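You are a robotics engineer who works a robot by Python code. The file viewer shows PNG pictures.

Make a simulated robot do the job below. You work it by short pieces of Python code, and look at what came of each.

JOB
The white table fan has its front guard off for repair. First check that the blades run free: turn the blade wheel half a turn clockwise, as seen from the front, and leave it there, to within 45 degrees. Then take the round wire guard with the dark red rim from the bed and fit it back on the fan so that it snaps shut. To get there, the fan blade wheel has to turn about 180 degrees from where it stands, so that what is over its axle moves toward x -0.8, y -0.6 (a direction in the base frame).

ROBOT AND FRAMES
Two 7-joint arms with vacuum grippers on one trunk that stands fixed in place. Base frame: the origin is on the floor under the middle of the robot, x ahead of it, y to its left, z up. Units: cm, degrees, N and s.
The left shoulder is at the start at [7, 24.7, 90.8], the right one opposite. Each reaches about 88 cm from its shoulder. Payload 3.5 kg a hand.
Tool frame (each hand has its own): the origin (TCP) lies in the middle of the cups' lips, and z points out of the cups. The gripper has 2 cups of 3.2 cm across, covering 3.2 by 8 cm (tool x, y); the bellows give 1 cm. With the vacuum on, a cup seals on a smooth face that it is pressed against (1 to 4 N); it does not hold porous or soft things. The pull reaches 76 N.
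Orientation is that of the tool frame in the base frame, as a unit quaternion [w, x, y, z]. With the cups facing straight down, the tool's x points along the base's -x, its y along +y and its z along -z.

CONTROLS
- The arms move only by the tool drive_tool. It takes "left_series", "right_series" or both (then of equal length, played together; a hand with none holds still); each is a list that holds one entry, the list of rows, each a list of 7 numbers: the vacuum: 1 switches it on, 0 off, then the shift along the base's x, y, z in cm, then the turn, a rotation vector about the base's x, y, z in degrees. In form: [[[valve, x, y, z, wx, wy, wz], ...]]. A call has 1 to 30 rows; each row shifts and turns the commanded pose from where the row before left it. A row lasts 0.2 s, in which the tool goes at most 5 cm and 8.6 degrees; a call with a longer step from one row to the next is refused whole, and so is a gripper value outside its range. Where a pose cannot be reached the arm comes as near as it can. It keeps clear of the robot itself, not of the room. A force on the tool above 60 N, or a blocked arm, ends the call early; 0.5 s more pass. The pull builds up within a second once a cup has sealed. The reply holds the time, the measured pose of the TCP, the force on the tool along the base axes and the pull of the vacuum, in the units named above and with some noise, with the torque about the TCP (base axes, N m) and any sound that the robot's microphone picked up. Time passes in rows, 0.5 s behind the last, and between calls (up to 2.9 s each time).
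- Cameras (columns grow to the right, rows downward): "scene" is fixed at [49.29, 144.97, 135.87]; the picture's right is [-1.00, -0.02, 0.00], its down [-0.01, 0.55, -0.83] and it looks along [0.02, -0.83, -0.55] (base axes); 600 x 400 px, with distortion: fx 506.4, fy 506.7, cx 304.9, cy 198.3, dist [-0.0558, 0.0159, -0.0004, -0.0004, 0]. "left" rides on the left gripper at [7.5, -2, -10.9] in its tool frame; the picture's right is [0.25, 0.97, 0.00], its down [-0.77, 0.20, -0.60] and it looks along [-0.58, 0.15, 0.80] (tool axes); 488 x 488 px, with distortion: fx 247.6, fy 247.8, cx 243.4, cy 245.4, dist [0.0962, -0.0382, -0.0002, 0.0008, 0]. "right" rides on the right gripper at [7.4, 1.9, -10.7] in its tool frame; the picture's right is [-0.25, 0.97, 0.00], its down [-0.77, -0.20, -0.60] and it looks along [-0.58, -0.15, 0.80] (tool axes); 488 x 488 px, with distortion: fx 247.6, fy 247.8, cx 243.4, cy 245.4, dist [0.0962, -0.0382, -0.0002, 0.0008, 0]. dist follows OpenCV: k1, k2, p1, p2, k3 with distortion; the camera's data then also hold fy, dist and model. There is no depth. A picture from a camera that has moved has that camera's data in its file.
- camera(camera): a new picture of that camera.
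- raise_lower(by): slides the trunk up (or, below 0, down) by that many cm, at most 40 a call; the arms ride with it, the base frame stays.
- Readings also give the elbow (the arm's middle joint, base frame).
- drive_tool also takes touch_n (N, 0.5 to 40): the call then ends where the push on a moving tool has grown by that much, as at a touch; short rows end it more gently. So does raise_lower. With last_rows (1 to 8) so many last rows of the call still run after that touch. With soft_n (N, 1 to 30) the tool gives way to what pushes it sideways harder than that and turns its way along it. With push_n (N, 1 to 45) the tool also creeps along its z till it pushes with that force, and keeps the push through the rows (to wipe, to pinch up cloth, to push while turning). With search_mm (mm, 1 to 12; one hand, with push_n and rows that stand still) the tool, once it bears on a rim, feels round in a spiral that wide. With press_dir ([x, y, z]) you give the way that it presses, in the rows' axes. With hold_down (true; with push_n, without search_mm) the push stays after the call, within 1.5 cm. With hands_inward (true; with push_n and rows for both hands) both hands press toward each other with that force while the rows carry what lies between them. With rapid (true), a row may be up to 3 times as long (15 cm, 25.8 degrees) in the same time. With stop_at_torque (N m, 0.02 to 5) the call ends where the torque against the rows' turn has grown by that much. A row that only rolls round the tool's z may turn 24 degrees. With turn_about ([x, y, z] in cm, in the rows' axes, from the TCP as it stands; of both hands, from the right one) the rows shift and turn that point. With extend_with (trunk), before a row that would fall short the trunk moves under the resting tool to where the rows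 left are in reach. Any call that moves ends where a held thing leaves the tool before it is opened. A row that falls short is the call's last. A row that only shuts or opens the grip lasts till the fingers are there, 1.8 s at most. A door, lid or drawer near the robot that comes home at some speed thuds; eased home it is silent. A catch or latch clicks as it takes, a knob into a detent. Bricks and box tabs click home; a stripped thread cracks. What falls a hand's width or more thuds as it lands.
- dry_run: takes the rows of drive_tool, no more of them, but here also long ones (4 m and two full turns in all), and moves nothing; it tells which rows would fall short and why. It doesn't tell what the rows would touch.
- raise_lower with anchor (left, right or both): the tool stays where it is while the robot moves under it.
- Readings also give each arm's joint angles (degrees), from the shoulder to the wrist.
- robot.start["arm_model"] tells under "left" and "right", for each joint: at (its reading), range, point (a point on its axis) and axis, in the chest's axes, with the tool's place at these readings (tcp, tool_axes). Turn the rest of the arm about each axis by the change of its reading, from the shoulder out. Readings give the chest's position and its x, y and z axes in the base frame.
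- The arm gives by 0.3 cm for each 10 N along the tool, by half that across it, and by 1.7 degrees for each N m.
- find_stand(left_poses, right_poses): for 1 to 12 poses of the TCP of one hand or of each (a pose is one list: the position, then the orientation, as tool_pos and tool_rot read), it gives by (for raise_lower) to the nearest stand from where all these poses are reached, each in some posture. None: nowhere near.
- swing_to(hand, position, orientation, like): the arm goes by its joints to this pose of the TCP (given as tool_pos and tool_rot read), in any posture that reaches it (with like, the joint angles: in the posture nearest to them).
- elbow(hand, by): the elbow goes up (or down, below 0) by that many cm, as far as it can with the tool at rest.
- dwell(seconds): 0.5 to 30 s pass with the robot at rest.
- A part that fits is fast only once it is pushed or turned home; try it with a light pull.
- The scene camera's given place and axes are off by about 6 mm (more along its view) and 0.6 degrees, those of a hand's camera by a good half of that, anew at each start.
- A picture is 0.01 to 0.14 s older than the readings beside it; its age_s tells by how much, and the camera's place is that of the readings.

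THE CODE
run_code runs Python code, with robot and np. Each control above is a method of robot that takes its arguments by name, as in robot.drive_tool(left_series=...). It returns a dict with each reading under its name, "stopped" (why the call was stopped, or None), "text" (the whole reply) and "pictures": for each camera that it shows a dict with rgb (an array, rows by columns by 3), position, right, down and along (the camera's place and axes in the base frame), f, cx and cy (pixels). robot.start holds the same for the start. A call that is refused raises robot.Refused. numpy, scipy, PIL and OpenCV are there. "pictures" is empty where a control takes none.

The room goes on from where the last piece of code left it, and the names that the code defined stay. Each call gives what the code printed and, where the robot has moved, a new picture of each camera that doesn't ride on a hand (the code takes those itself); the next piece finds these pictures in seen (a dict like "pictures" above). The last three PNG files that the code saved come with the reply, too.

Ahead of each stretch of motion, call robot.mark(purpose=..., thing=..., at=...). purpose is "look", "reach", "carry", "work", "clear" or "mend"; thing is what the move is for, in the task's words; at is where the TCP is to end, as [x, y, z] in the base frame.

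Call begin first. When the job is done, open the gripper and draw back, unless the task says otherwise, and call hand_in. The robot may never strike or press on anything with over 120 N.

Request:
begin()

```text
The code runs in /workdir/runs/start0.
time_s: 0.0
left_tool_pos: [45.15, 42.78, 88.51]
left_tool_rot: [-0.001, -0.001, 1.0, -0.001]
left_ft_force: [-0.6, -0.5, 0.5]
left_ft_torque: [-0.01, -0.02, 0.04]
left_pull: 0.1
left_joint angles: [164.9, 6.7, -24.9, 108.5, -0.7, -55.0, -25.2]
left_elbow: [19.08, 30.21, 124.0]
right_tool_pos: [52.58, 6.13, 88.5]
right_tool_rot: [0.001, 0.0, 1.0, 0.0]
right_ft_force: [0.2, -0.4, 0.7]
right_ft_torque: [0.0, 0.02, 0.01]
right_pull: 0.0
right_joint angles: [144.4, -14.8, 43.3, 75.7, 34.8, -64.4, 11.3]
right_elbow: [28.74, -13.48, 117.11]
trunk travel left (down, up): [-40.4, 43.6]
chest position: [-0.01, -0.04, 90.89]
chest axes: [[1.0, 0.0, -0.0001], [0.0, 1.0, -0.0002], [0.0001, 0.0002, 1.0]]
at 0 s; pictures: scene
```

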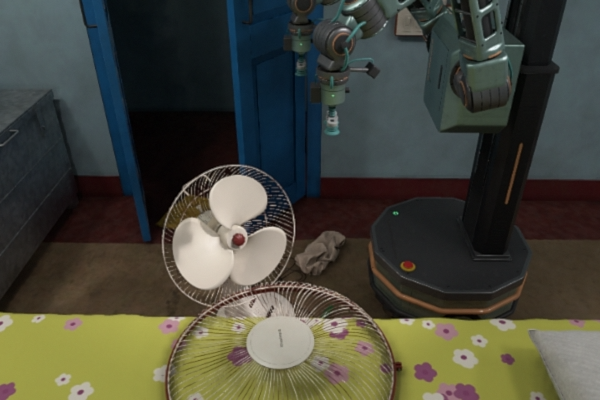

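```python
from PIL import Image
import cv2
print(robot.start.keys())
print(robot.start['arm_model'])
def grab(c):
    r=robot.camera(camera=c); return r['pictures'][c]
P0={c:grab(c) for c in ['scene','left','right']}
for c,p in P0.items():
    print(c,{k:v for k,v in p.items() if k!='rgb'})
def save(p,name,s=2,box=None):
    im=Image.fromarray(np.asarray(p['rgb'] if isinstance(p,dict) else p).astype(np.uint8))
    if box: im=im.crop(box)
    im.resize((int(im.width*s),int(im.height*s)),Image.BICUBIC).save(name)
save(P0['scene'],'s.png',4,(140,150,420,400));save(P0['left'],'l.png');save(P0['right'],'r.png')
```

```text
dict_keys(['stopped', 'text', 'time_s', 'left_tool_pos', 'left_tool_rot', 'left_ft_force', 'left_ft_torque', 'left_pull', 'left_joint angles', 'left_elbow', 'right_tool_pos', 'right_tool_rot', 'right_ft_force', 'right_ft_torque', 'right_pull', 'right_joint angles', 'right_elbow', 'trunk travel left (down, up)', 'chest position', 'chest axes', 'pictures', 'arm_model'])
{'left': {'at': [164.94, 6.72, -24.9, 108.54, -0.7, -55.0, -25.17], 'range': [[-66.0, 170.0], [-23.0, 147.0], [-147.0, 147.0], [2.0, 144.0], [-84.0, 84.0], [-115.0, 115.0], [-172.0, 172.0]], 'point': [[6.99, 17.4, 0.01], [6.99, 24.66, 0.01], [9.75, 25.91, 10.29], [18.89, 30.13, 33.39], [39.35, 40.09, 21.26], [45.11, 42.8, 16.8], [45.11, 42.8, 11.3]], 'axis': [[0.0, -1.0, -0.0002], [-0.9657, 0.0, 0.2598], [-0.258, -0.1168, -0.9591], [-0.4342, 0.9008, 0.0071], [0.519, 0.2437, 0.8193], [0.4252, -0.9051, -0.0001], [-0.0002, -0.0002, 1.0]], 'slides': [False, False, False, False, False, False, False], 'tcp': [45.12, 42.8, -2.2], 'tool_axes': [[-1.0, 0.0, -0.0002], [0.0, 1.0, 0.0002], [0.0002, 0.0002, -1.0]]}, 'right': {'at': [144.44, -14.84, 43.28, 75.7, 34.83, -64.39, 11.3], 'range': [[-66.0, 170.0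], [-23.0, 147.0], [-147.0, 147.0], [2.0, 144.0], [-84.0, 84.0], [-115.0, 115.0], [-172.0, 172.0]], 'point': [[6.99, -17.44, 0.01], [6.99, -24.69, 0.0], [13.01, -21.94, 8.43], [28.59, -13.48, 26.34], [45.63, 4.84, 20.07], [52.5, 6.22, 16.71], [52.5, 6.22, 11.21]], 'axis': [[0.0, -1.0, -0.0002], [0.8135, 0.0001, -0.5815], [0.5621, 0.2559, 0.7865], [-0.6661, 0.7037, 0.2471], [-0.4237, -0.0843, -0.9019], [0.1962, -0.9806, -0.0005], [0.0002, 0.0005, -1.0]], 'slides': [False, False, False, False, False, False, False], 'tcp': [52.5, 6.23, -2.29], 'tool_axes': [[-1.0, -0.0003, -0.0002], [-0.0003, 1.0, 0.0005], [0.0002, 0.0005, -1.0]]}}
scene {'position': array([ 49.29, 144.97, 135.87]), 'right': array([-0.9998, -0.0196,  0.    ]), 'down': array([-0.0108,  0.5521, -0.8337]), 'along': array([ 0.0163, -0.8335, -0.5522]), 'f': 506.4, 'cx': 304.9, 'cy': 198.3, 'fy': 506.7, 'dist': array([-0.0558,  0.0159, -0.0004, -0.0004,  0.    ]), 'model': 'radial', 'age_s': 0.119}
left {'position': array([37.7 , 40.82, 99.34]), 'right': array([-2.524e-01,  9.676e-01,  7.000e-04]), 'down': array([0.772 , 0.201 , 0.6029]), 'along': array([ 0.5833,  0.1527, -0.7978]), 'f': 247.6, 'cx': 243.4, 'cy': 245.4, 'fy': 247.8, 'dist': array([ 0.0962, -0.0382, -0.0002,  0.0008,  0.    ]), 'model': 'radial', 'age_s': 0.037}
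right {'position': array([45.29,  8.25, 99.12]), 'right': array([ 2.528e-01,  9.676e-01, -2.000e-04]), 'down': array([ 0.7715, -0.2015,  0.6034]), 'along': array([ 0.5838, -0.1527, -0.7974]), 'f': 247.6, 'cx': 243.4, 'cy': 245.4, 'fy': 247.8, 'dist': array([ 0.0962, -0.0382, -0.0002,  0.0008,  0.    ]), 'model': 'radial', 'age_s': 0.03}
at 0 s; pictures: s.png, l.png, r.png
```

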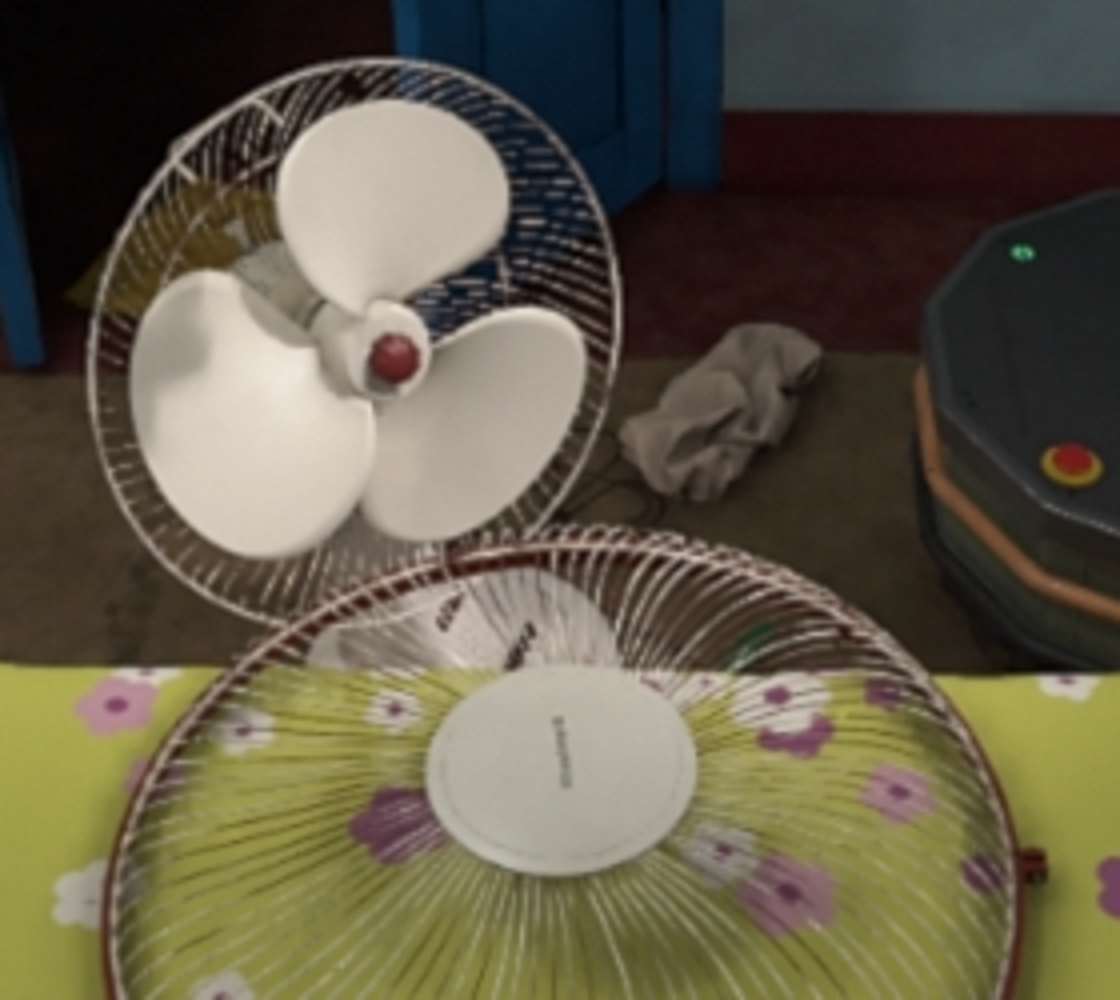

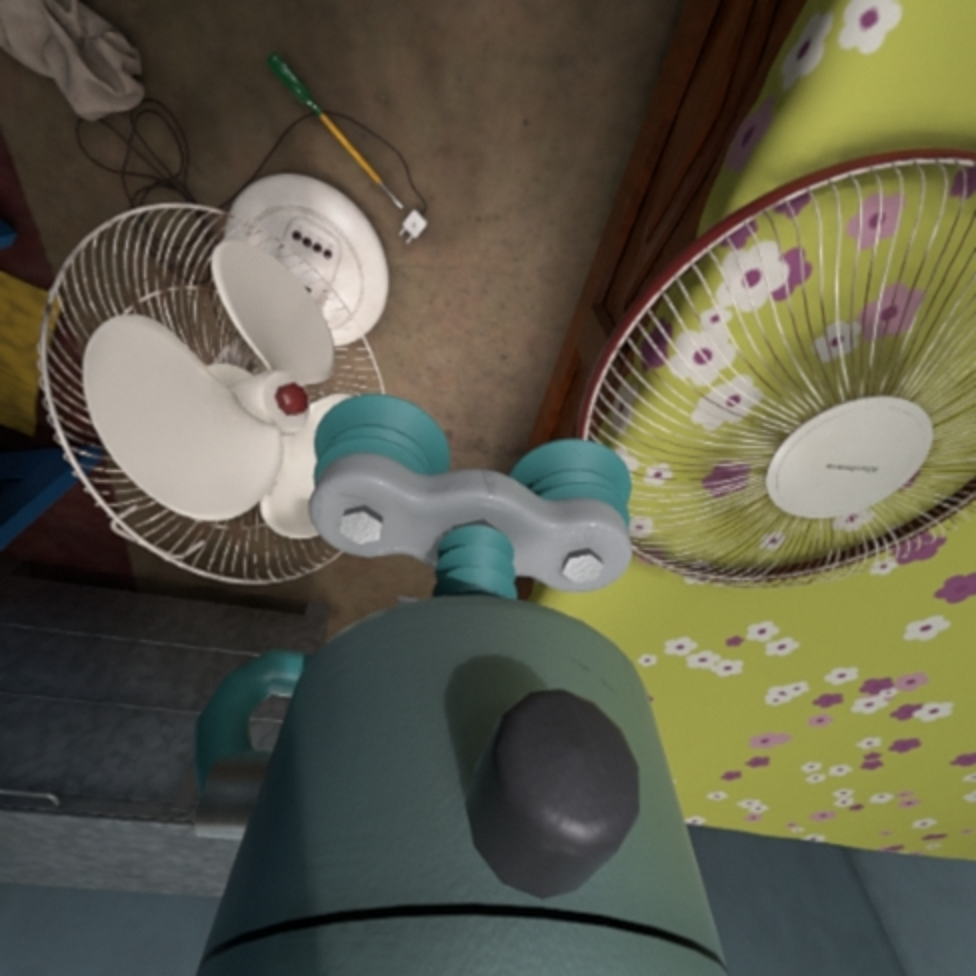

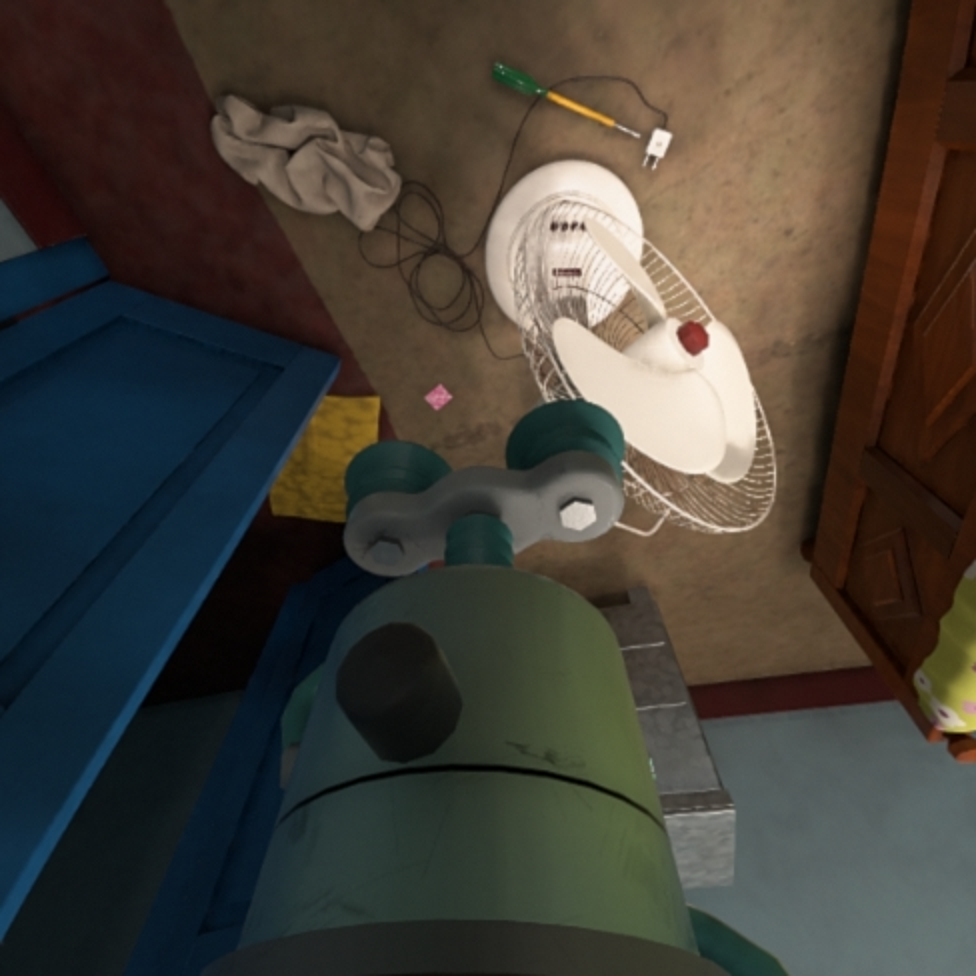

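```python
from scipy.spatial.transform import Rotation as R
from scipy.optimize import least_squares
np.set_printoptions(precision=3,suppress=True,linewidth=150)
def avg(c,n=6):
    ps=[grab(c) for _ in range(n)]
    p=dict(ps[0]); p['rgb']=np.mean([q['rgb'].astype(float) for q in ps],0)
    for k in ['position','right','down','along']: p[k]=np.mean([q[k] for q in ps],0)
    return p
def KD(p): return np.array([[p['f'],0,p['cx']],[0,p['fy'],p['cy']],[0,0,1.]]),np.array(p['dist'],float)
def Rc(p):
    M=np.array([p['right'],p['down'],p['along']],float); u,s,v=np.linalg.svd(M); return u@v
def ray(p,uv):
    K,D=KD(p); x=cv2.undistortPointsIter(np.array(uv,float).reshape(-1,1,2),K,D,None,None,(3,50,1e-9)).reshape(-1,2)
    d=np.c_[x,np.ones(len(x))]@Rc(p); d/=np.linalg.norm(d,axis=1)[:,None]
    return d[0] if np.ndim(uv)==1 else d
def proj(p,X):
    K,D=KD(p); Y=(np.array(X,float).reshape(-1,3)-p['position'])@Rc(p).T
    uv=cv2.projectPoints(Y,np.zeros(3),np.zeros(3),K,D)[0].reshape(-1,2)
    return uv[0] if np.ndim(X)==1 else uv
def tri(obs):
    A=np.zeros((3,3));b=np.zeros(3)
    for p,uv in obs:
        d=ray(p,uv);M=np.eye(3)-np.outer(d,d);A+=M;b+=M@p['position']
    X=np.linalg.solve(A,b)
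    return X,[np.round(proj(p,X)-uv,1) for p,uv in obs]
A0={c:avg(c) for c in ['scene','left','right']}
S,L,Rr=A0['scene'],A0['left'],A0['right']
print('cap',tri([(S,(140+394/4-.5,150+357/4-.5)),(L,(291/2-.5,398/2-.5)),(Rr,(693/2-.5,338/2-.5))]))
print('guard',tri([(S,(140+561/4-.5,150+767/4-.5)),(L,(851/2-.5,458/2-.5))]))
save(S,'s.png',6,(150,155,310,325));save(L,'l.png',5,(10,80,210,300));save(Rr,'r.png',5,(230,70,400,280))
```

```text
cap (array([71.563, 25.122, 42.116]), [array([ 0.6, -1.3]), array([3.6, 0.9]), array([-2.7,  0.6])])
guard (array([54.971, 79.799, 59.666]), [array([2.1, 0.7]), array([-1.6,  2. ])])
at 0 s; pictures: s.png, l.png, r.png
```

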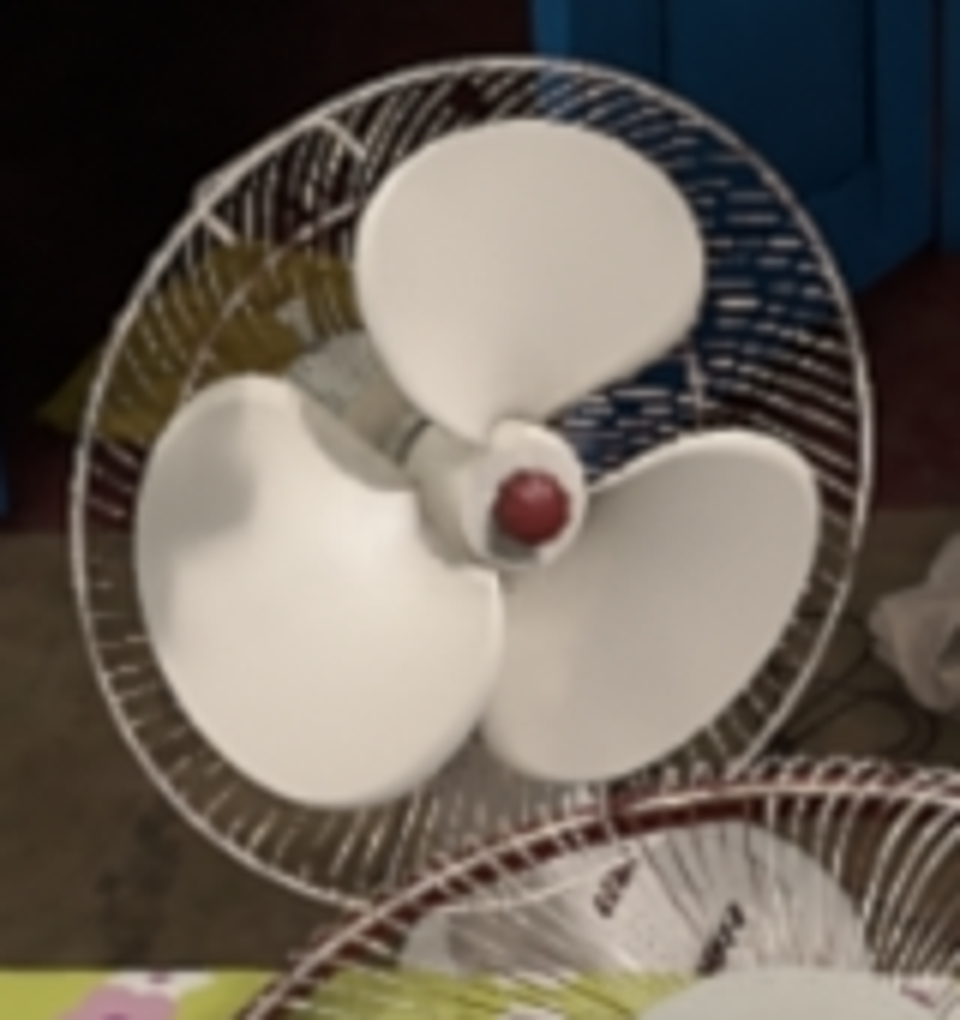

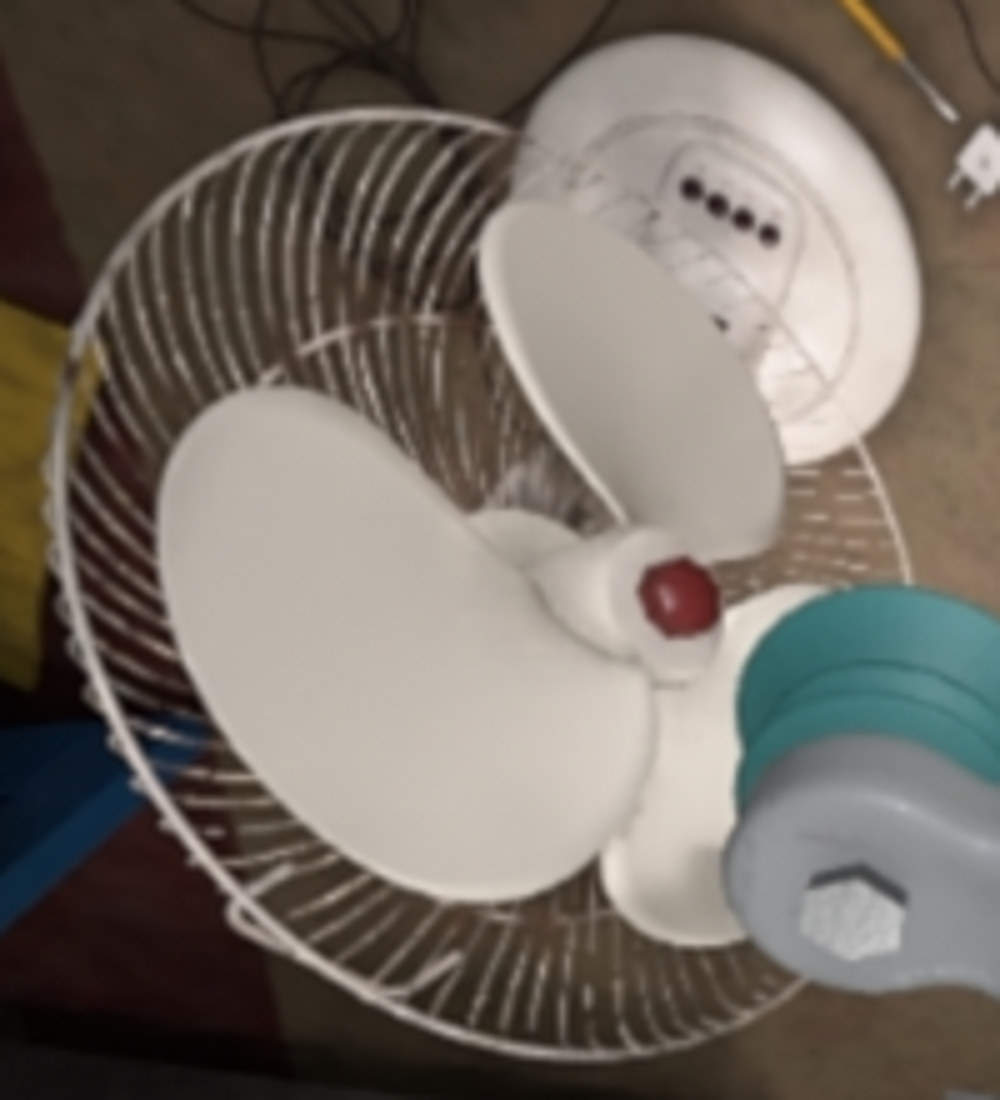

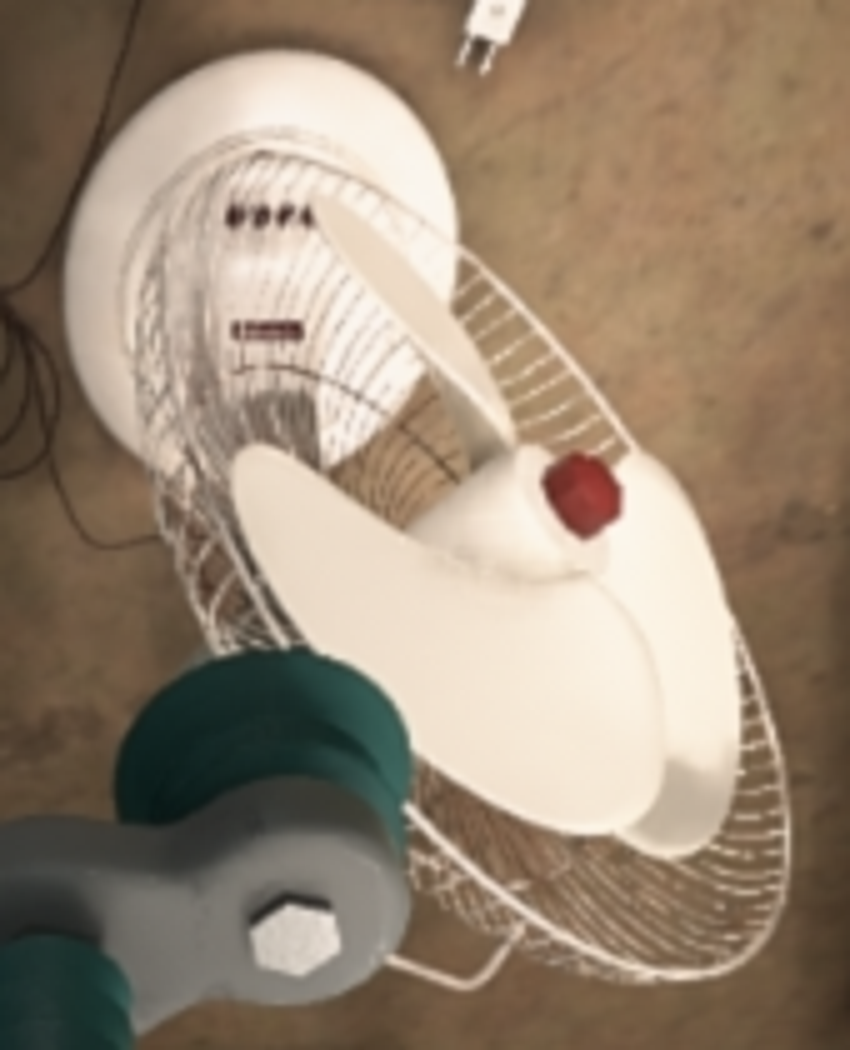

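```python
def unc(pts,o,s): return (np.array(pts,float))/s+np.array(o)-.5
rimS=unc([(500,62),(600,72),(700,116),(790,200),(850,320),(868,440),(850,570),(800,690),(765,740),(300,890),(200,822),(120,700),(80,560),(85,440),(130,310),(200,212),(320,115),(400,80)],(150,155),6)
rimL=unc([(380,113),(480,124),(280,135),(180,192),(100,295),(62,420),(66,550),(105,690),(170,815),(260,920),(380,1003),(500,1045),(620,1058),(720,1035),(790,993),(905,560),(880,485),(862,445)],(10,80),5)
rimR=unc([(470,255),(550,335),(620,430),(760,690),(787,820),(770,920),(700,977),(620,965),(530,920),(420,820),(270,625),(225,555),(330,165),(400,205)],(230,70),5)
def axis_of(az,el):
    az,el=np.radians([az,el]); return np.array([np.cos(az)*np.cos(el),np.sin(az)*np.cos(el),np.sin(el)])
def basis(n):
    u=np.cross([0,0,1.],n) if abs(n[2])<.95 else np.cross([0,1.,0],n)
    u/=np.linalg.norm(u); return u,np.cross(n,u)   # right as seen from the front, up
def circ(c,n,r,N=720):
    u,v=basis(n);t=np.linspace(0,2*np.pi,N,endpoint=False); return c+r*(np.cos(t)[:,None]*u+np.sin(t)[:,None]*v)
def cres(p,pts,c,n,r):
    q=proj(p,circ(c,n,r));d=np.linalg.norm(pts[:,None]-q[None],axis=2);i=d.argmin(1)
    t=q[(i+1)%len(q)]-q[i-1];t/=np.linalg.norm(t,axis=1)[:,None];e=pts-q[i]
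    return t[:,0]*e[:,1]-t[:,1]*e[:,0]
def f(x): return np.concatenate([cres(p,pts,x[:3],axis_of(x[3],x[4]),x[5]) for p,pts in [(S,rimS),(L,rimL),(Rr,rimR)]])
o=least_squares(f,[74,20,40,127,15,21]);print(o.x,axis_of(*o.x[3:5]),o.fun)
save(S,'s.png',4,(150,270,420,400));save(L,'l.png',4.5,(275,60,488,310))
```

```text
[ 73.234  22.416  41.268 127.58   19.059  22.39 ] [-0.576  0.749  0.327] [-3.741 -4.043 -4.12  -3.542 -2.545 -1.546 -0.686  0.318  0.513  2.297  1.483  0.066  0.446  0.378 -0.309 -1.507 -2.674 -3.23  -0.038 -0.358 -0.473
  0.356  1.544  2.59   2.555  2.686  3.304  3.361  2.422  0.996  0.683 -0.259 -1.395 -1.769 -1.444 -1.282  1.404  1.397  0.389  0.257 -0.487 -1.627
 -0.959 -1.292 -1.305 -2.904 -3.576 -2.586  0.627  0.618]
at 0 s; pictures: s.png, l.png
```

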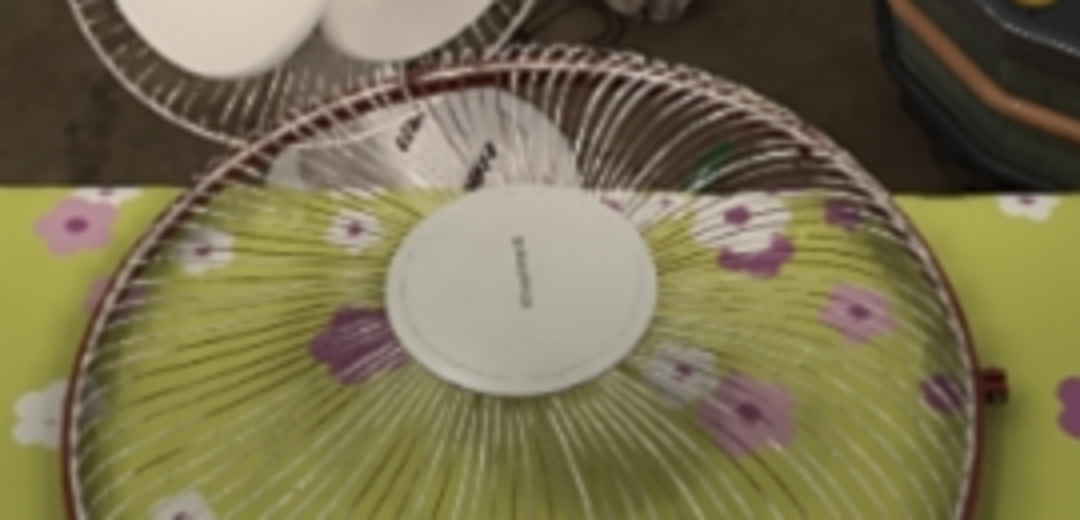

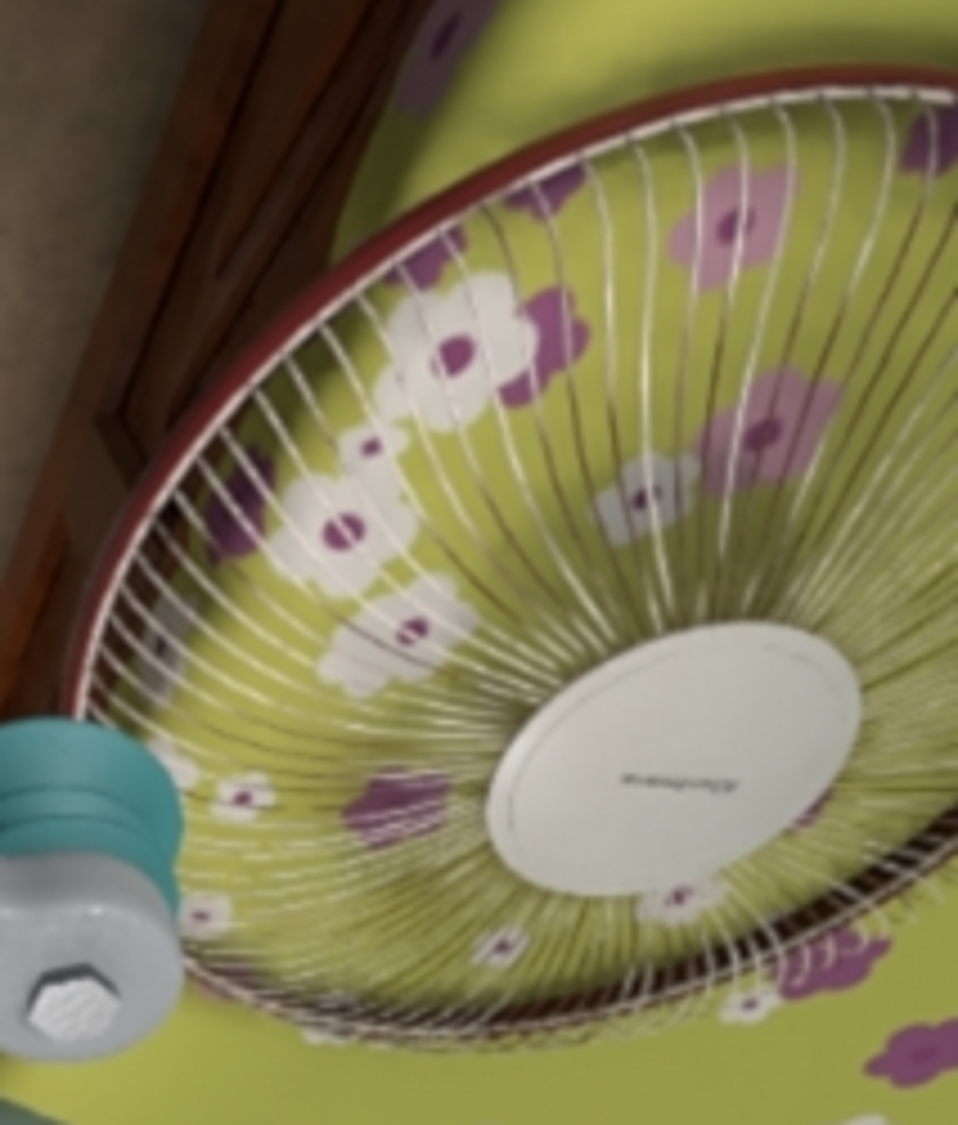

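```python
def q_of(M): 
    q=R.from_matrix(M).as_quat(); return [float(q[3]),float(q[0]),float(q[1]),float(q[2])]
def M_of(q): return R.from_quat([q[1],q[2],q[3],q[0]]).as_matrix()
Mdown=np.diag([-1.,1,-1])
def Rz(a): return R.from_euler('z',a,degrees=True).as_matrix()
for pos in [[55,80,60],[54,79,60],[53,78,60],[52,77,60],[50,75,60]]:
    try:
        r=robot.find_stand(left_poses=[pos+q_of(Mdown)]);print(pos,r['text'])
    except Exception as e: print(pos,e)
save(S,'s.png',7,(270,10,400,150))
save(S,'s2.png',2)
```

```text
[55, 80, 60] by: None
[54, 79, 60] by: None
[53, 78, 60] by: None
[52, 77, 60] by: None
[50, 75, 60] by: None
at 0 s; pictures: scene, s.png, s2.png
```

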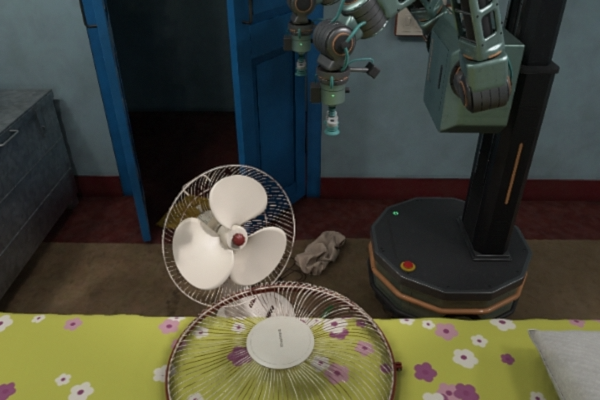

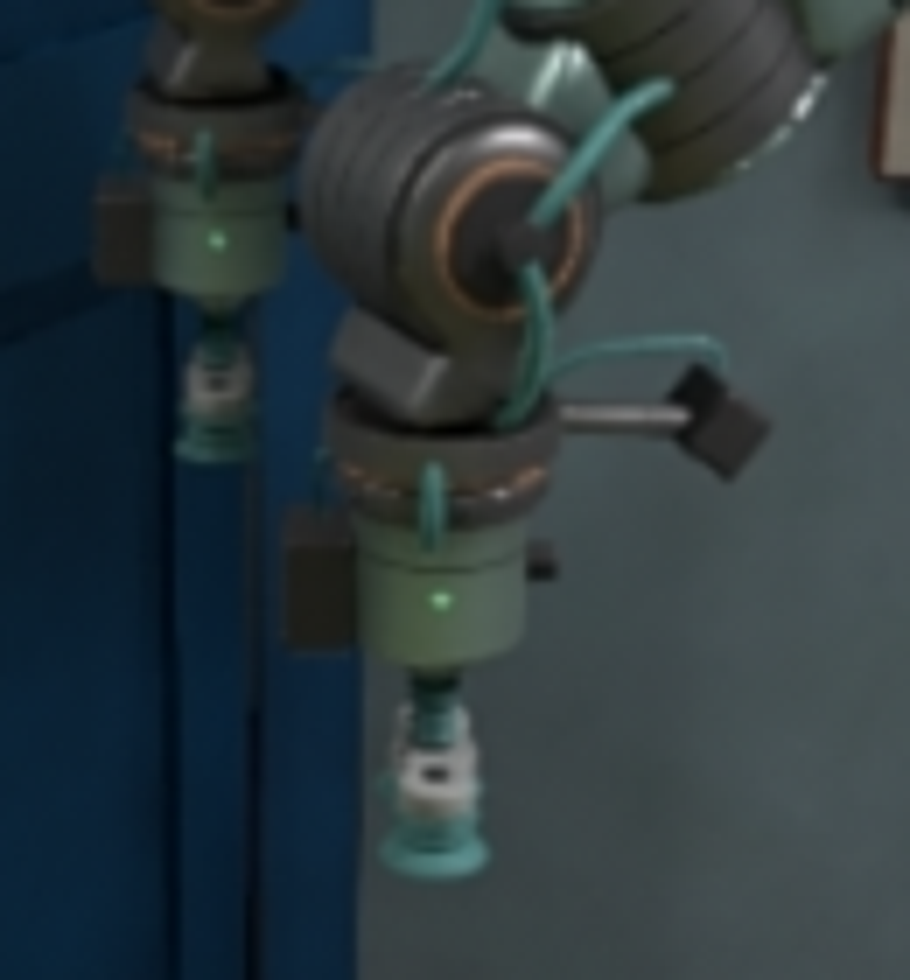

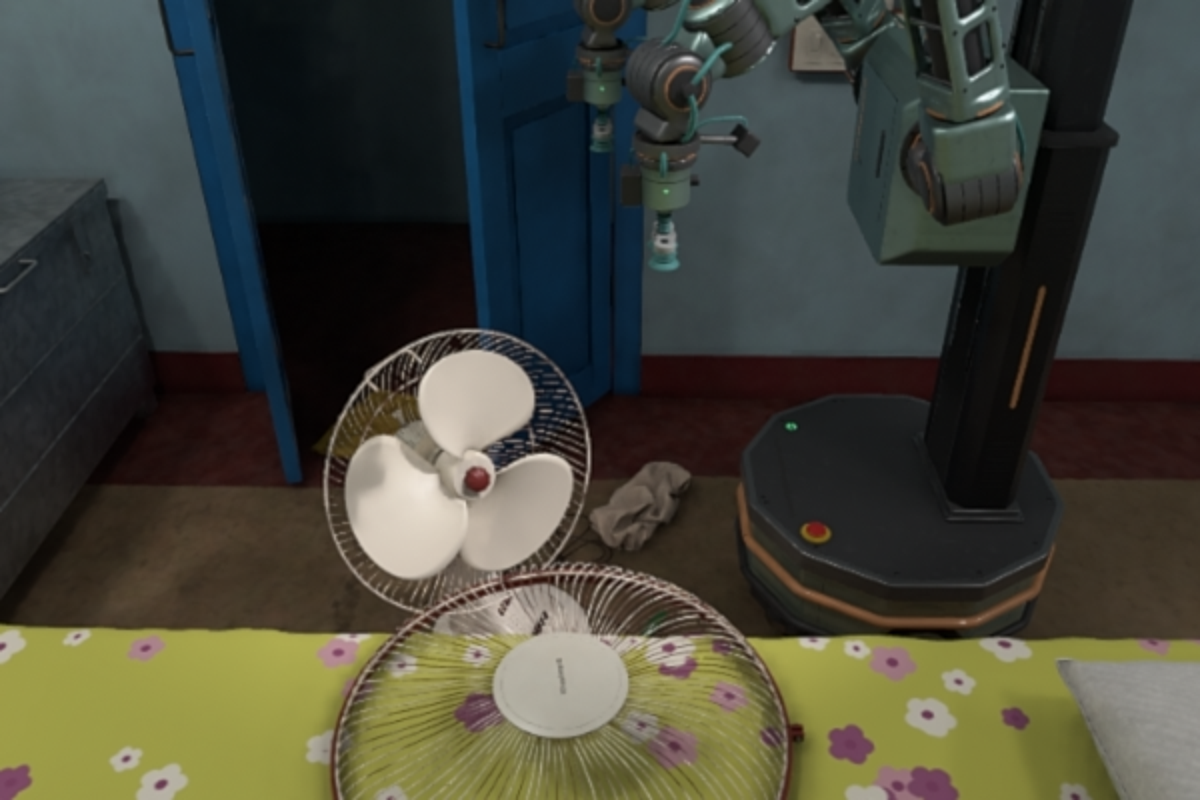

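```python
def adj(p,d):
    q=dict(p); M=Rc(p)@R.from_rotvec(np.radians(d[3:])).as_matrix().T
    q['right'],q['down'],q['along']=M; q['position']=p['position']+d[:3]; return q
sp=lambda *a: unc(a,(150,270),4); lp=lambda *a: unc(a,(275,60),4.5); h2=lambda *a: unc(a,(0,0),2)
feats={'cap':{'S':unc((532,507),(150,155),6),'L':unc((680,597),(10,80),5),'R':unc((583,494),(230,70),5)},
'f1':{'S':sp(737,215),'L':lp(455,355)},'f2':{'S':sp(857,313),'L':lp(735,226)},'f3':{'S':sp(748,412),'L':lp(763,432)},
'f4':{'S':sp(682,372),'L':lp(645,497)},'f5':{'S':sp(353,229),'L':lp(242,797)},'f6':{'S':sp(203,251),'L':lp(200,916)},
'txt':{'S':sp(522,273),'L':lp(680,782)},
'plug':{'L':h2(414,223),'R':h2(659,143)},'sd1':{'L':h2(321,115),'R':h2(547,94)},'sd2':{'L':h2(380,181),'R':h2(613,124)},
'btn':{'S':sp(480,166),'L':unc((730,211),(10,80),5),'R':unc((271,216),(230,70),5)}}
cams={'S':S,'L':L,'R':Rr}
for k,v in feats.items(): print(k,tri([(cams[c],uv) for c,uv in v.items()]))
plS=sp((387,290),(420,225),(470,194),(530,185),(600,202),(645,245),(657,290),(640,340),(590,381),(520,396),(450,380),(405,340))
plL=lp((487,810),(510,745),(570,683),(650,637),(740,620),(820,642),(860,710),(835,785),(770,848),(690,885),(610,897),(530,878))
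grS=sp((78,450),(100,340),(160,235),(250,148),(400,84),(560,62),(700,86),(820,150),(900,240),(955,340),(972,430),(966,500))
grL=lp((940,95),(850,90),(750,103),(640,133),(520,185),(400,257),(300,338),(200,450),(120,570),(84,690),(250,992),(350,1025),(480,1033),(600,1012),(750,960),(900,875))
known=[('S',np.array([45.13,42.79+2.4,88.55]),unc((436,855),(270,10),7)),('S',np.array([52.55,6.15+2.4,88.5]),unc((215,448),(270,10),7))]
for c,X,uv in known: print(proj(cams[c],X)-uv)
names=list(feats)
def ba(x,full=False):
    d={'S':x[:6],'L':x[6:12],'R':x[12:18]};C={k:adj(cams[k],d[k]) for k in d}
    r=[x[:6]/[.6,.8,.7,.5,.5,.5],x[6:18]/.3]
    fan=x[18:24];pl=x[24:30];gr=x[30:32];Xs=x[32:].reshape(-1,3)
    n=axis_of(*fan[3:5])
    for c,pts in [('S',rimS),('L',rimL),('R',rimR)]: r.append(cres(C[c],pts,fan[:3],n,fan[5])/.6)
    m=np.array([pl[3],pl[4],1]);m/=np.linalg.norm(m)
    for c,pts in [('S',plS),('L',plL)]: r.append(cres(C[c],pts,pl[:3],m,pl[5])/.6)
    for c,pts in [('S',grS),('L',grL)]: r.append(cres(C[c],pts,pl[:3]-gr[0]*m,m,gr[1])/.6)
    for k,X in zip(names,Xs):
        for c,uv in feats[k].items(): r.append((proj(C[c],X)-uv)/.5)
        if k in('plug','sd1','sd2'): r.append([(X[2]-1)/.6])
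    for c,X,uv in known: r.append((proj(C[c],X)-uv)/.7)
    return r if full else np.concatenate(r)
x0=np.r_[np.zeros(18),o.x,55,80,60,0,0,6.5,5,22,np.concatenate([tri([(cams[c],uv) for c,uv in feats[k].items()])[0] for k in names])]
ob=least_squares(ba,x0,loss='soft_l1');x=ob.x
print(x[:18].reshape(3,6),x[18:24],x[24:32],dict(zip(names,x[32:].reshape(-1,3))),sep='\n');print(np.sqrt(np.mean(ob.fun**2)),np.abs(ob.fun).max())
print(np.sqrt(np.diag(np.linalg.inv(ob.jac.T@ob.jac)))[18:32])
for tgt in [[55,80,60],[50,75,60]]:
    print(robot.dry_run(left_series=[[[0]+list(np.array(tgt)-[45.15,42.78,88.5])+[0,0,0]]])['text'])
```

```text
cap (array([71.563, 25.199, 42.09 ]), [array([ 0.4, -1.4]), array([3.4, 0.5]), array([-2.5,  0.7])])
f1 (array([44.09 , 66.942, 51.001]), [array([1.5, 0.2]), array([-1.3,  1.9])])
f2 (array([37.896, 73.964, 51.368]), [array([2. , 0.1]), array([-2.1,  2.7])])
f3 (array([43.883, 80.348, 51.375]), [array([1.8, 0.2]), array([-1.6,  1.9])])
f4 (array([47.244, 77.8  , 51.173]), [array([1.3, 0.2]), array([-1.1,  1.4])])
f5 (array([65.44 , 68.631, 51.262]), [array([0.4, 0.2]), array([-0.2,  0.3])])
f6 (array([73.559, 70.179, 51.08 ]), [array([-0.1, -0.1]), array([ 0.1, -0.1])])
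txt (array([55.159, 79.657, 60.609]), [array([0.8, 0.3]), array([-0.6,  0.8])])
plug (array([56.68 , 32.659,  1.793]), [array([0. , 1.7]), array([-0.4, -1.8])])
sd1 (array([46.334, 16.816,  1.87 ]), [array([0.3, 2.1]), array([-0.6, -2. ])])
sd2 (array([52.478, 26.194,  0.579]), [array([0.1, 1.9]), array([-0.5, -2. ])])
btn (array([64.237, 16.878,  2.854]), [array([ 0.6, -0.7]), array([2.2, 1.7]), array([-1.6, -0.1])])
[ 1.412 -5.594]
[ 2.549 -4.638]
[[-0.241 -1.038  0.282 -0.256  0.116 -0.055]
 [ 0.145  0.149 -0.668  0.082 -0.229 -0.168]
 [-0.05  -0.07   0.631 -0.021  0.297 -0.113]]
[ 72.882  22.571  42.313 126.503  19.73   21.76 ]
[54.8   78.415 60.602 -0.002  0.003  6.461  6.295 21.788]
{'cap': array([70.778, 25.217, 43.572]), 'f1': array([43.935, 66.121, 52.336]), 'f2': array([37.909, 73.   , 52.525]), 'f3': array([43.78 , 79.241, 52.409]), 'f4': array([47.069, 76.726, 52.259]), 'f5': array([64.841, 67.769, 52.488]), 'f6': array([72.847, 69.301, 52.23 ]), 'txt': array([54.81 , 78.446, 61.423]), 'plug': array([56.738, 32.864,  1.221]), 'sd1': array([46.313, 16.943,  1.014]), 'sd2': array([52.465, 26.341,  0.513]), 'btn': array([63.558, 17.093,  5.209])}
0.8134773322947817 3.724484810403337
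[0.328 0.313 0.329 0.305 0.284 0.13  0.285 0.412 0.306 0.007 0.005 0.054 0.107 0.149]
left hand would fall short: row 1 (row 1: the arm is stretched; short by 6.0 cm and 0.0 degrees; no clear posture reaches the last pose from here; with extend_with the robot looks for a place from which the rows are in reach)
every row is in reach
at 0 s; pictures: scene
```

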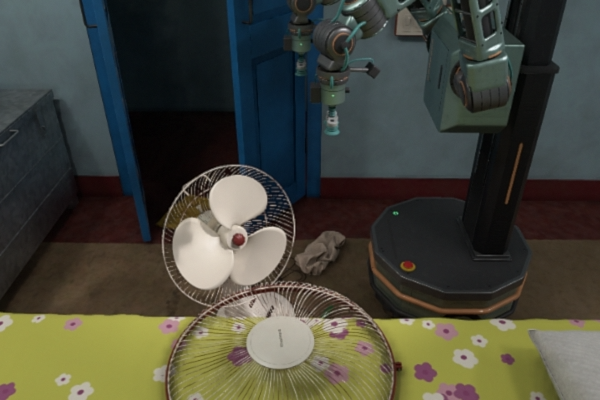

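```python
from scipy.interpolate import CubicSpline
from scipy.spatial import cKDTree
Cc={'S':adj(S,x[:6]),'L':adj(L,x[6:12]),'R':adj(Rr,x[12:18])}
FC=x[18:21].copy();FN=axis_of(*x[21:23]);FU,FV=basis(FN)
def cyl(r,th,h):  # th clockwise from the top
    th=np.radians(th); r,th,h=np.broadcast_arrays(r,th,h)
    return FC+(r*np.sin(th))[...,None]*FU+(r*np.cos(th))[...,None]*FV+h[...,None]*FN
def tocyl(X):
    d=np.array(X)-FC; return np.stack([np.hypot(d@FU,d@FV),np.degrees(np.arctan2(d@FU,d@FV)),d@FN],-1)
s6=lambda a:unc(a,(150,155),6);l5=lambda a:unc(a,(10,80),5);r5=lambda a:unc(a,(230,70),5)
bl=[('S',0,s6([(485,442),(440,420),(400,380),(370,325),(356,265),(366,205),(405,160),(460,130),(530,120),(600,135),(660,172),(698,230),(704,280),(688,325),(640,365),(590,395),(545,420)])),
('S',120,s6([(590,490),(640,462),(700,437),(750,431),(795,450),(818,500),(815,560),(785,630),(735,700),(670,755),(590,781),(530,772),(490,735)])),
('S',240,s6([(497,575),(503,640),(485,705),(440,762),(385,798),(330,806),(270,785),(205,725),(158,640),(135,550),(145,470),(185,405),(240,376),(285,382)])),
('L',0,l5([(640,665),(657,720),(645,790),(605,850),(550,888),(480,901),(400,880),(310,820),(230,730),(178,630),(159,530),(172,455),(215,402),(275,386),(340,403),(400,452),(460,515)])),
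('L',120,l5([(625,525),(570,455),(515,370),(485,290),(483,230),(520,200),(580,212),(650,255),(720,335),(765,420),(785,490),(775,545)])),
('L',240,l5([(725,610),(790,587),(602,860),(625,915),(690,945),(740,940)])),
('R',0,r5([(600,580),(640,640),(662,720),(660,785),(630,825),(580,834),(510,815),(420,760),(310,650),(255,560),(232,485),(250,445),(290,455),(350,500)]))]
def onplane(p,uv,c,n):
    d=ray(p,uv);t=((c-p['position'])@n)/(d@n);return p['position']+d*np.asarray(t)[...,None]
pts=bl[0][2];hs=np.interp(np.arange(17),[0,4,12,16],[2,2,-4,-4])
k0=np.array([tocyl(onplane(Cc['S'],uv,FC+h*FN,FN)) for uv,h in zip(pts,hs)])[::2]
k0=CubicSpline(np.linspace(0,1,9),k0)(np.linspace(0,1,11))
ss=np.linspace(-.03,1.03,400)
def outline(k): return CubicSpline(np.linspace(0,1,11),k.reshape(-1,3))(ss)
def curve_res(q,pts):
    i=np.clip(cKDTree(q).query(pts)[1],1,len(q)-2);t=q[i+1]-q[i-1];t/=np.linalg.norm(t,axis=1)[:,None];e=pts-q[i];return t[:,0]*e[:,1]-t[:,1]*e[:,0]
def fb(k):
    o_=outline(k);r=[curve_res(proj(Cc[c],cyl(o_[:,0],o_[:,1]+a,o_[:,2])),pts) for c,a,pts in bl]
    r.append(((k.reshape(-1,3)-k0)/[3,15,4]).ravel());return np.concatenate(r)
obl=least_squares(fb,k0.ravel(),loss='soft_l1');OUT=outline(obl.x);print(np.sqrt(np.mean(obl.fun**2)));print(OUT[10::15])
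print('cap',tocyl(x[32:35]))
def overlay(p,curves,name,s,box,cols=None):
    im=np.array(Image.fromarray(np.asarray(p['rgb']).astype(np.uint8)).crop(box).resize((int((box[2]-box[0])*s),int((box[3]-box[1])*s)),Image.BICUBIC))
    for j,X in enumerate(curves):
        col=(cols[j] if cols else [(255,0,0),(0,255,0),(0,128,255),(255,255,0)][j%4])
        for q in (proj(p,np.reshape(X,(-1,3)))+.5-box[:2])*s:
            if np.all(np.abs(q)<5000): cv2.circle(im,(int(q[0]),int(q[1])),1,col,-1)
    Image.fromarray(im).save(name)
cv=[cyl(OUT[::4,0],OUT[::4,1]+a,OUT[::4,2]) for a in(0,120,240)]+[circ(FC,FN,21.76,120)]
overlay(Cc['S'],cv,'s.png',5,(150,155,310,325));overlay(Cc['L'],cv,'l.png',4,(10,80,210,300))
overlay(L,[circ(np.array([45.13,42.79+s*2.4,88.55]),np.array([0,0,1.]),1.6,60) for s in(-1,1)],'c.png',6,(150,185,325,305))
```

```text
0.4386261610136911
[[  3.558 -16.252   2.071]
 [  4.19  -26.38    2.963]
 [  5.932 -31.085   3.4  ]
 [  8.337 -31.639   3.48 ]
 [ 10.961 -29.314   3.3  ]
 [ 13.359 -25.383   2.959]
 [ 15.163 -20.968   2.551]
 [ 16.419 -16.372   2.154]
 [ 17.317 -11.61    1.838]
 [ 17.975  -6.404   1.587]
 [ 18.419  -0.081   1.268]
 [ 18.673   7.864   0.771]
 [ 18.779  16.791   0.17 ]
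 [ 18.789  25.653  -0.396]
 [ 18.722  33.881  -0.858]
 [ 18.558  41.579  -1.245]
 [ 18.26   48.895  -1.59 ]
 [ 17.735  55.929  -1.89 ]
 [ 16.865  62.756  -2.129]
 [ 15.624  68.963  -2.294]
 [ 14.116  73.408  -2.374]
 [ 12.452  75.121  -2.37 ]
 [ 10.704  74.639  -2.353]
 [  8.933  73.102  -2.426]
 [  7.195  71.653  -2.69 ]
 [  5.549  71.434  -3.246]]
cap [ 0.126 69.096  3.605]
at 0 s; pictures: s.png, l.png, c.png
```

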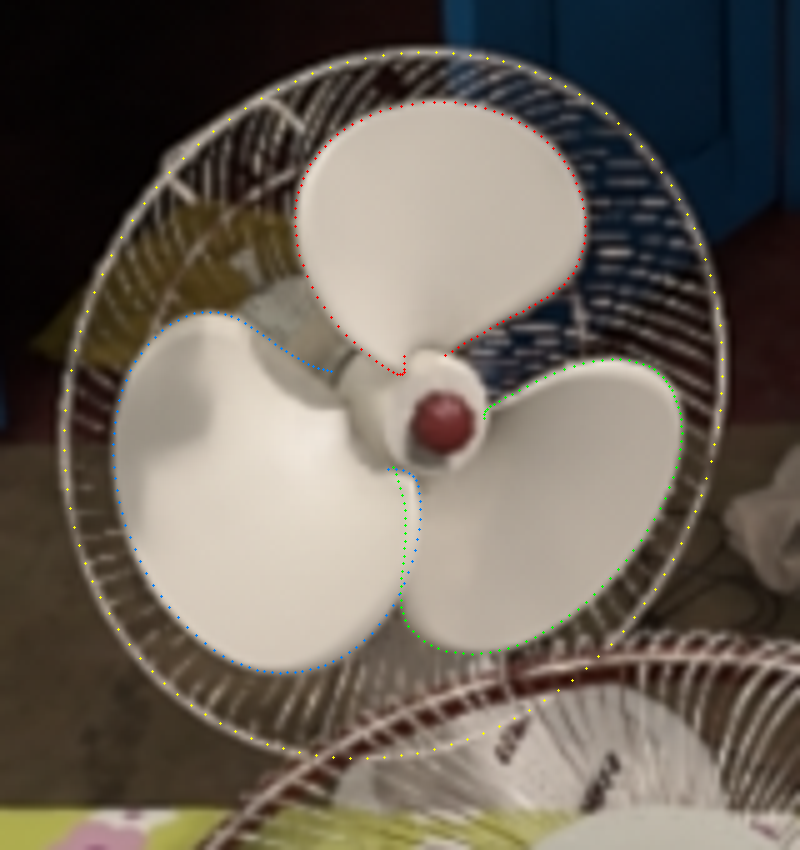

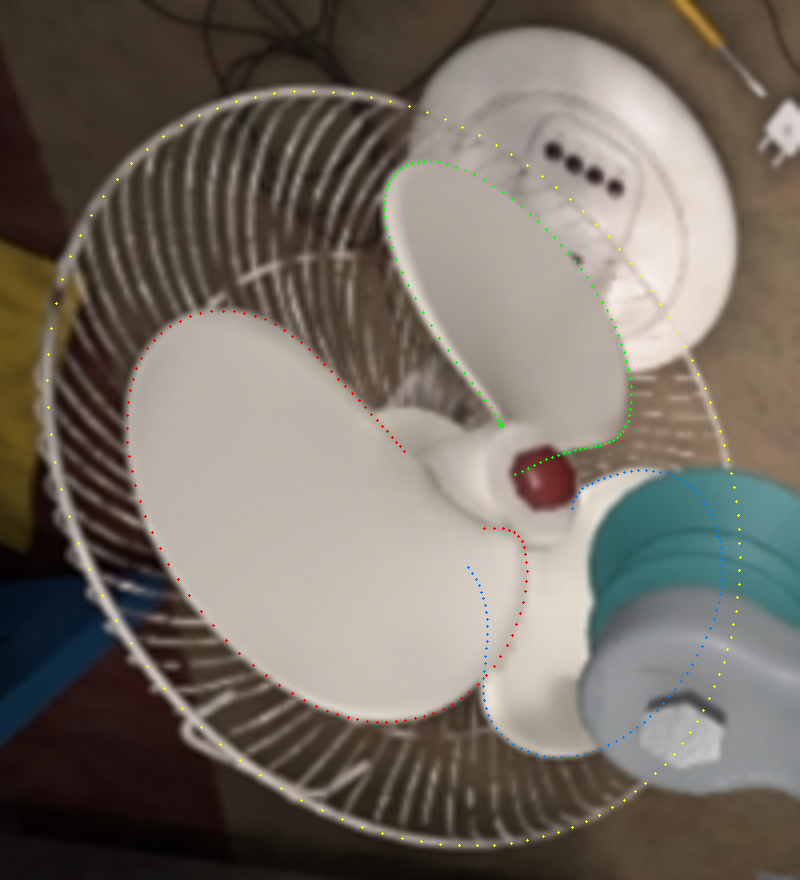

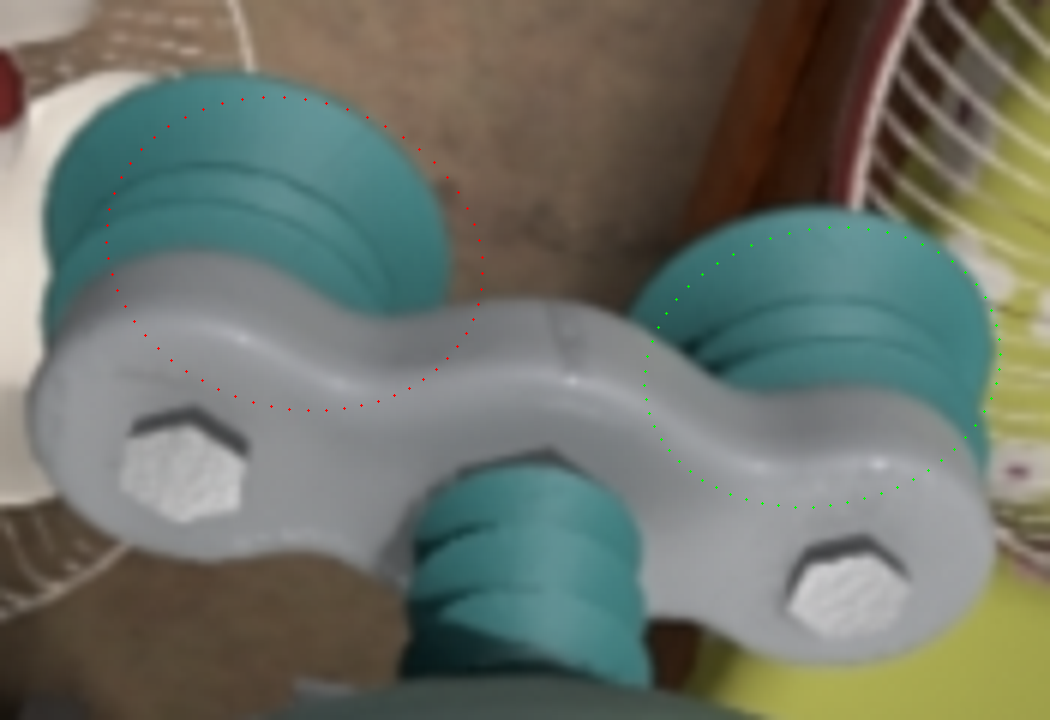

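```python
from scipy.spatial.transform import Slerp, RotationSpline
from scipy.interpolate import PchipInterpolator
def state(): return robot.camera(camera='scene')
def pose(h='left',n=4):
    rs=[state() for _ in range(n)]
    return np.mean([r[h+'_tool_pos'] for r in rs],0),R.from_matrix([M_of(r[h+'_tool_rot']) for r in rs]).mean().as_matrix()
def rows_from(Ps,Ms,v):
    return [[v]+[float(a) for a in Ps[i+1]-Ps[i]]+[float(a) for a in np.degrees(R.from_matrix(Ms[i+1]@Ms[i].T).as_rotvec())] for i in range(len(Ps)-1)]
def ease(N,a=.25,b=None):
    b=a if b is None else b
    t=(np.arange(N)+.5)/N;w=np.minimum(1,np.minimum(t/a,(1-t)/b));return np.r_[0,np.cumsum(w)]/w.sum()
def flow(Ps,Ms,step=3.,rstep=6.,N=None):
    Ps=np.array(Ps,float);Rs=R.from_matrix(np.array(Ms))
    d=[max(np.linalg.norm(Ps[i+1]-Ps[i])/step,np.degrees((Rs[i+1]*Rs[i].inv()).magnitude())/rstep) for i in range(len(Ps)-1)]
    t=np.r_[0,np.cumsum(d)];N=N or int(np.ceil(t[-1]/.75));s=np.clip(ease(N)*t[-1],0,t[-1])
    rv=(Rs*Rs[0].inv()).as_rotvec()
    return PchipInterpolator(t,Ps)(s),(R.from_rotvec(PchipInterpolator(t,rv)(s))*Rs[0]).as_matrix()
def mx(rows):
    a=np.array(rows);return len(a),np.linalg.norm(a[:,1:4],axis=1).max(),np.linalg.norm(a[:,4:],axis=1).max()
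print(state()['text'])
MW=np.c_[FU,-FV,-FN]
pre=cyl(9.5,-56,8.)
robot.mark(purpose='reach',thing='fan blade wheel',at=[float(a) for a in pre])
r=robot.raise_lower(by=-16);print(r['text'])
A1={c:avg(c) for c in ['scene','left','right']}
p,M=np.array(r['left_tool_pos']),M_of(r['left_tool_rot'])
Ps,Ms=flow([p,pre],[M,MW]);rows=rows_from(Ps,Ms,0);print(mx(rows),pre)
arc=[cyl(9.5,t,1.) for t in np.linspace(-56,134,8)]
print(robot.dry_run(left_series=[rows+rows_from([pre]+arc,[MW]*9,0)])['text'])
save(A1['left'],'l.png');save(A1['right'],'r.png')
```

```text
taken
time_s: 2.5
left_tool_pos: [45.22, 42.73, 72.54]
left_tool_rot: [-0.001, -0.001, 1.0, -0.001]
left_ft_force: [0.9, 0.4, -0.1]
left_ft_torque: [0.0, -0.02, 0.0]
left_pull: 0.1
left_joint angles: [164.9, 6.8, -24.8, 108.6, -0.6, -54.9, -25.2]
left_elbow: [18.66, 29.96, 108.12]
right_tool_pos: [52.63, 6.36, 72.47]
right_tool_rot: [0.001, 0.0, 1.0, 0.0]
right_ft_force: [-0.4, 1.0, -0.2]
right_ft_torque: [-0.03, 0.02, 0.0]
right_pull: 0.1
right_joint angles: [144.4, -14.9, 43.2, 75.5, 34.9, -64.5, 11.2]
right_elbow: [28.69, -13.45, 100.88]
trunk travel left (down, up): [-24.4, 59.6]
chest position: [0.08, 0.05, 74.79]
chest axes: [[1.0, 0.0, -0.0002], [0.0, 1.0, -0.0002], [0.0002, 0.0002, 1.0]]
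(18, np.float64(2.9142337527601914), np.float64(5.752333382827155)) [75.8   31.868 50.014]
every row is in reach
at 3 s; pictures: scene, l.png, r.png
```

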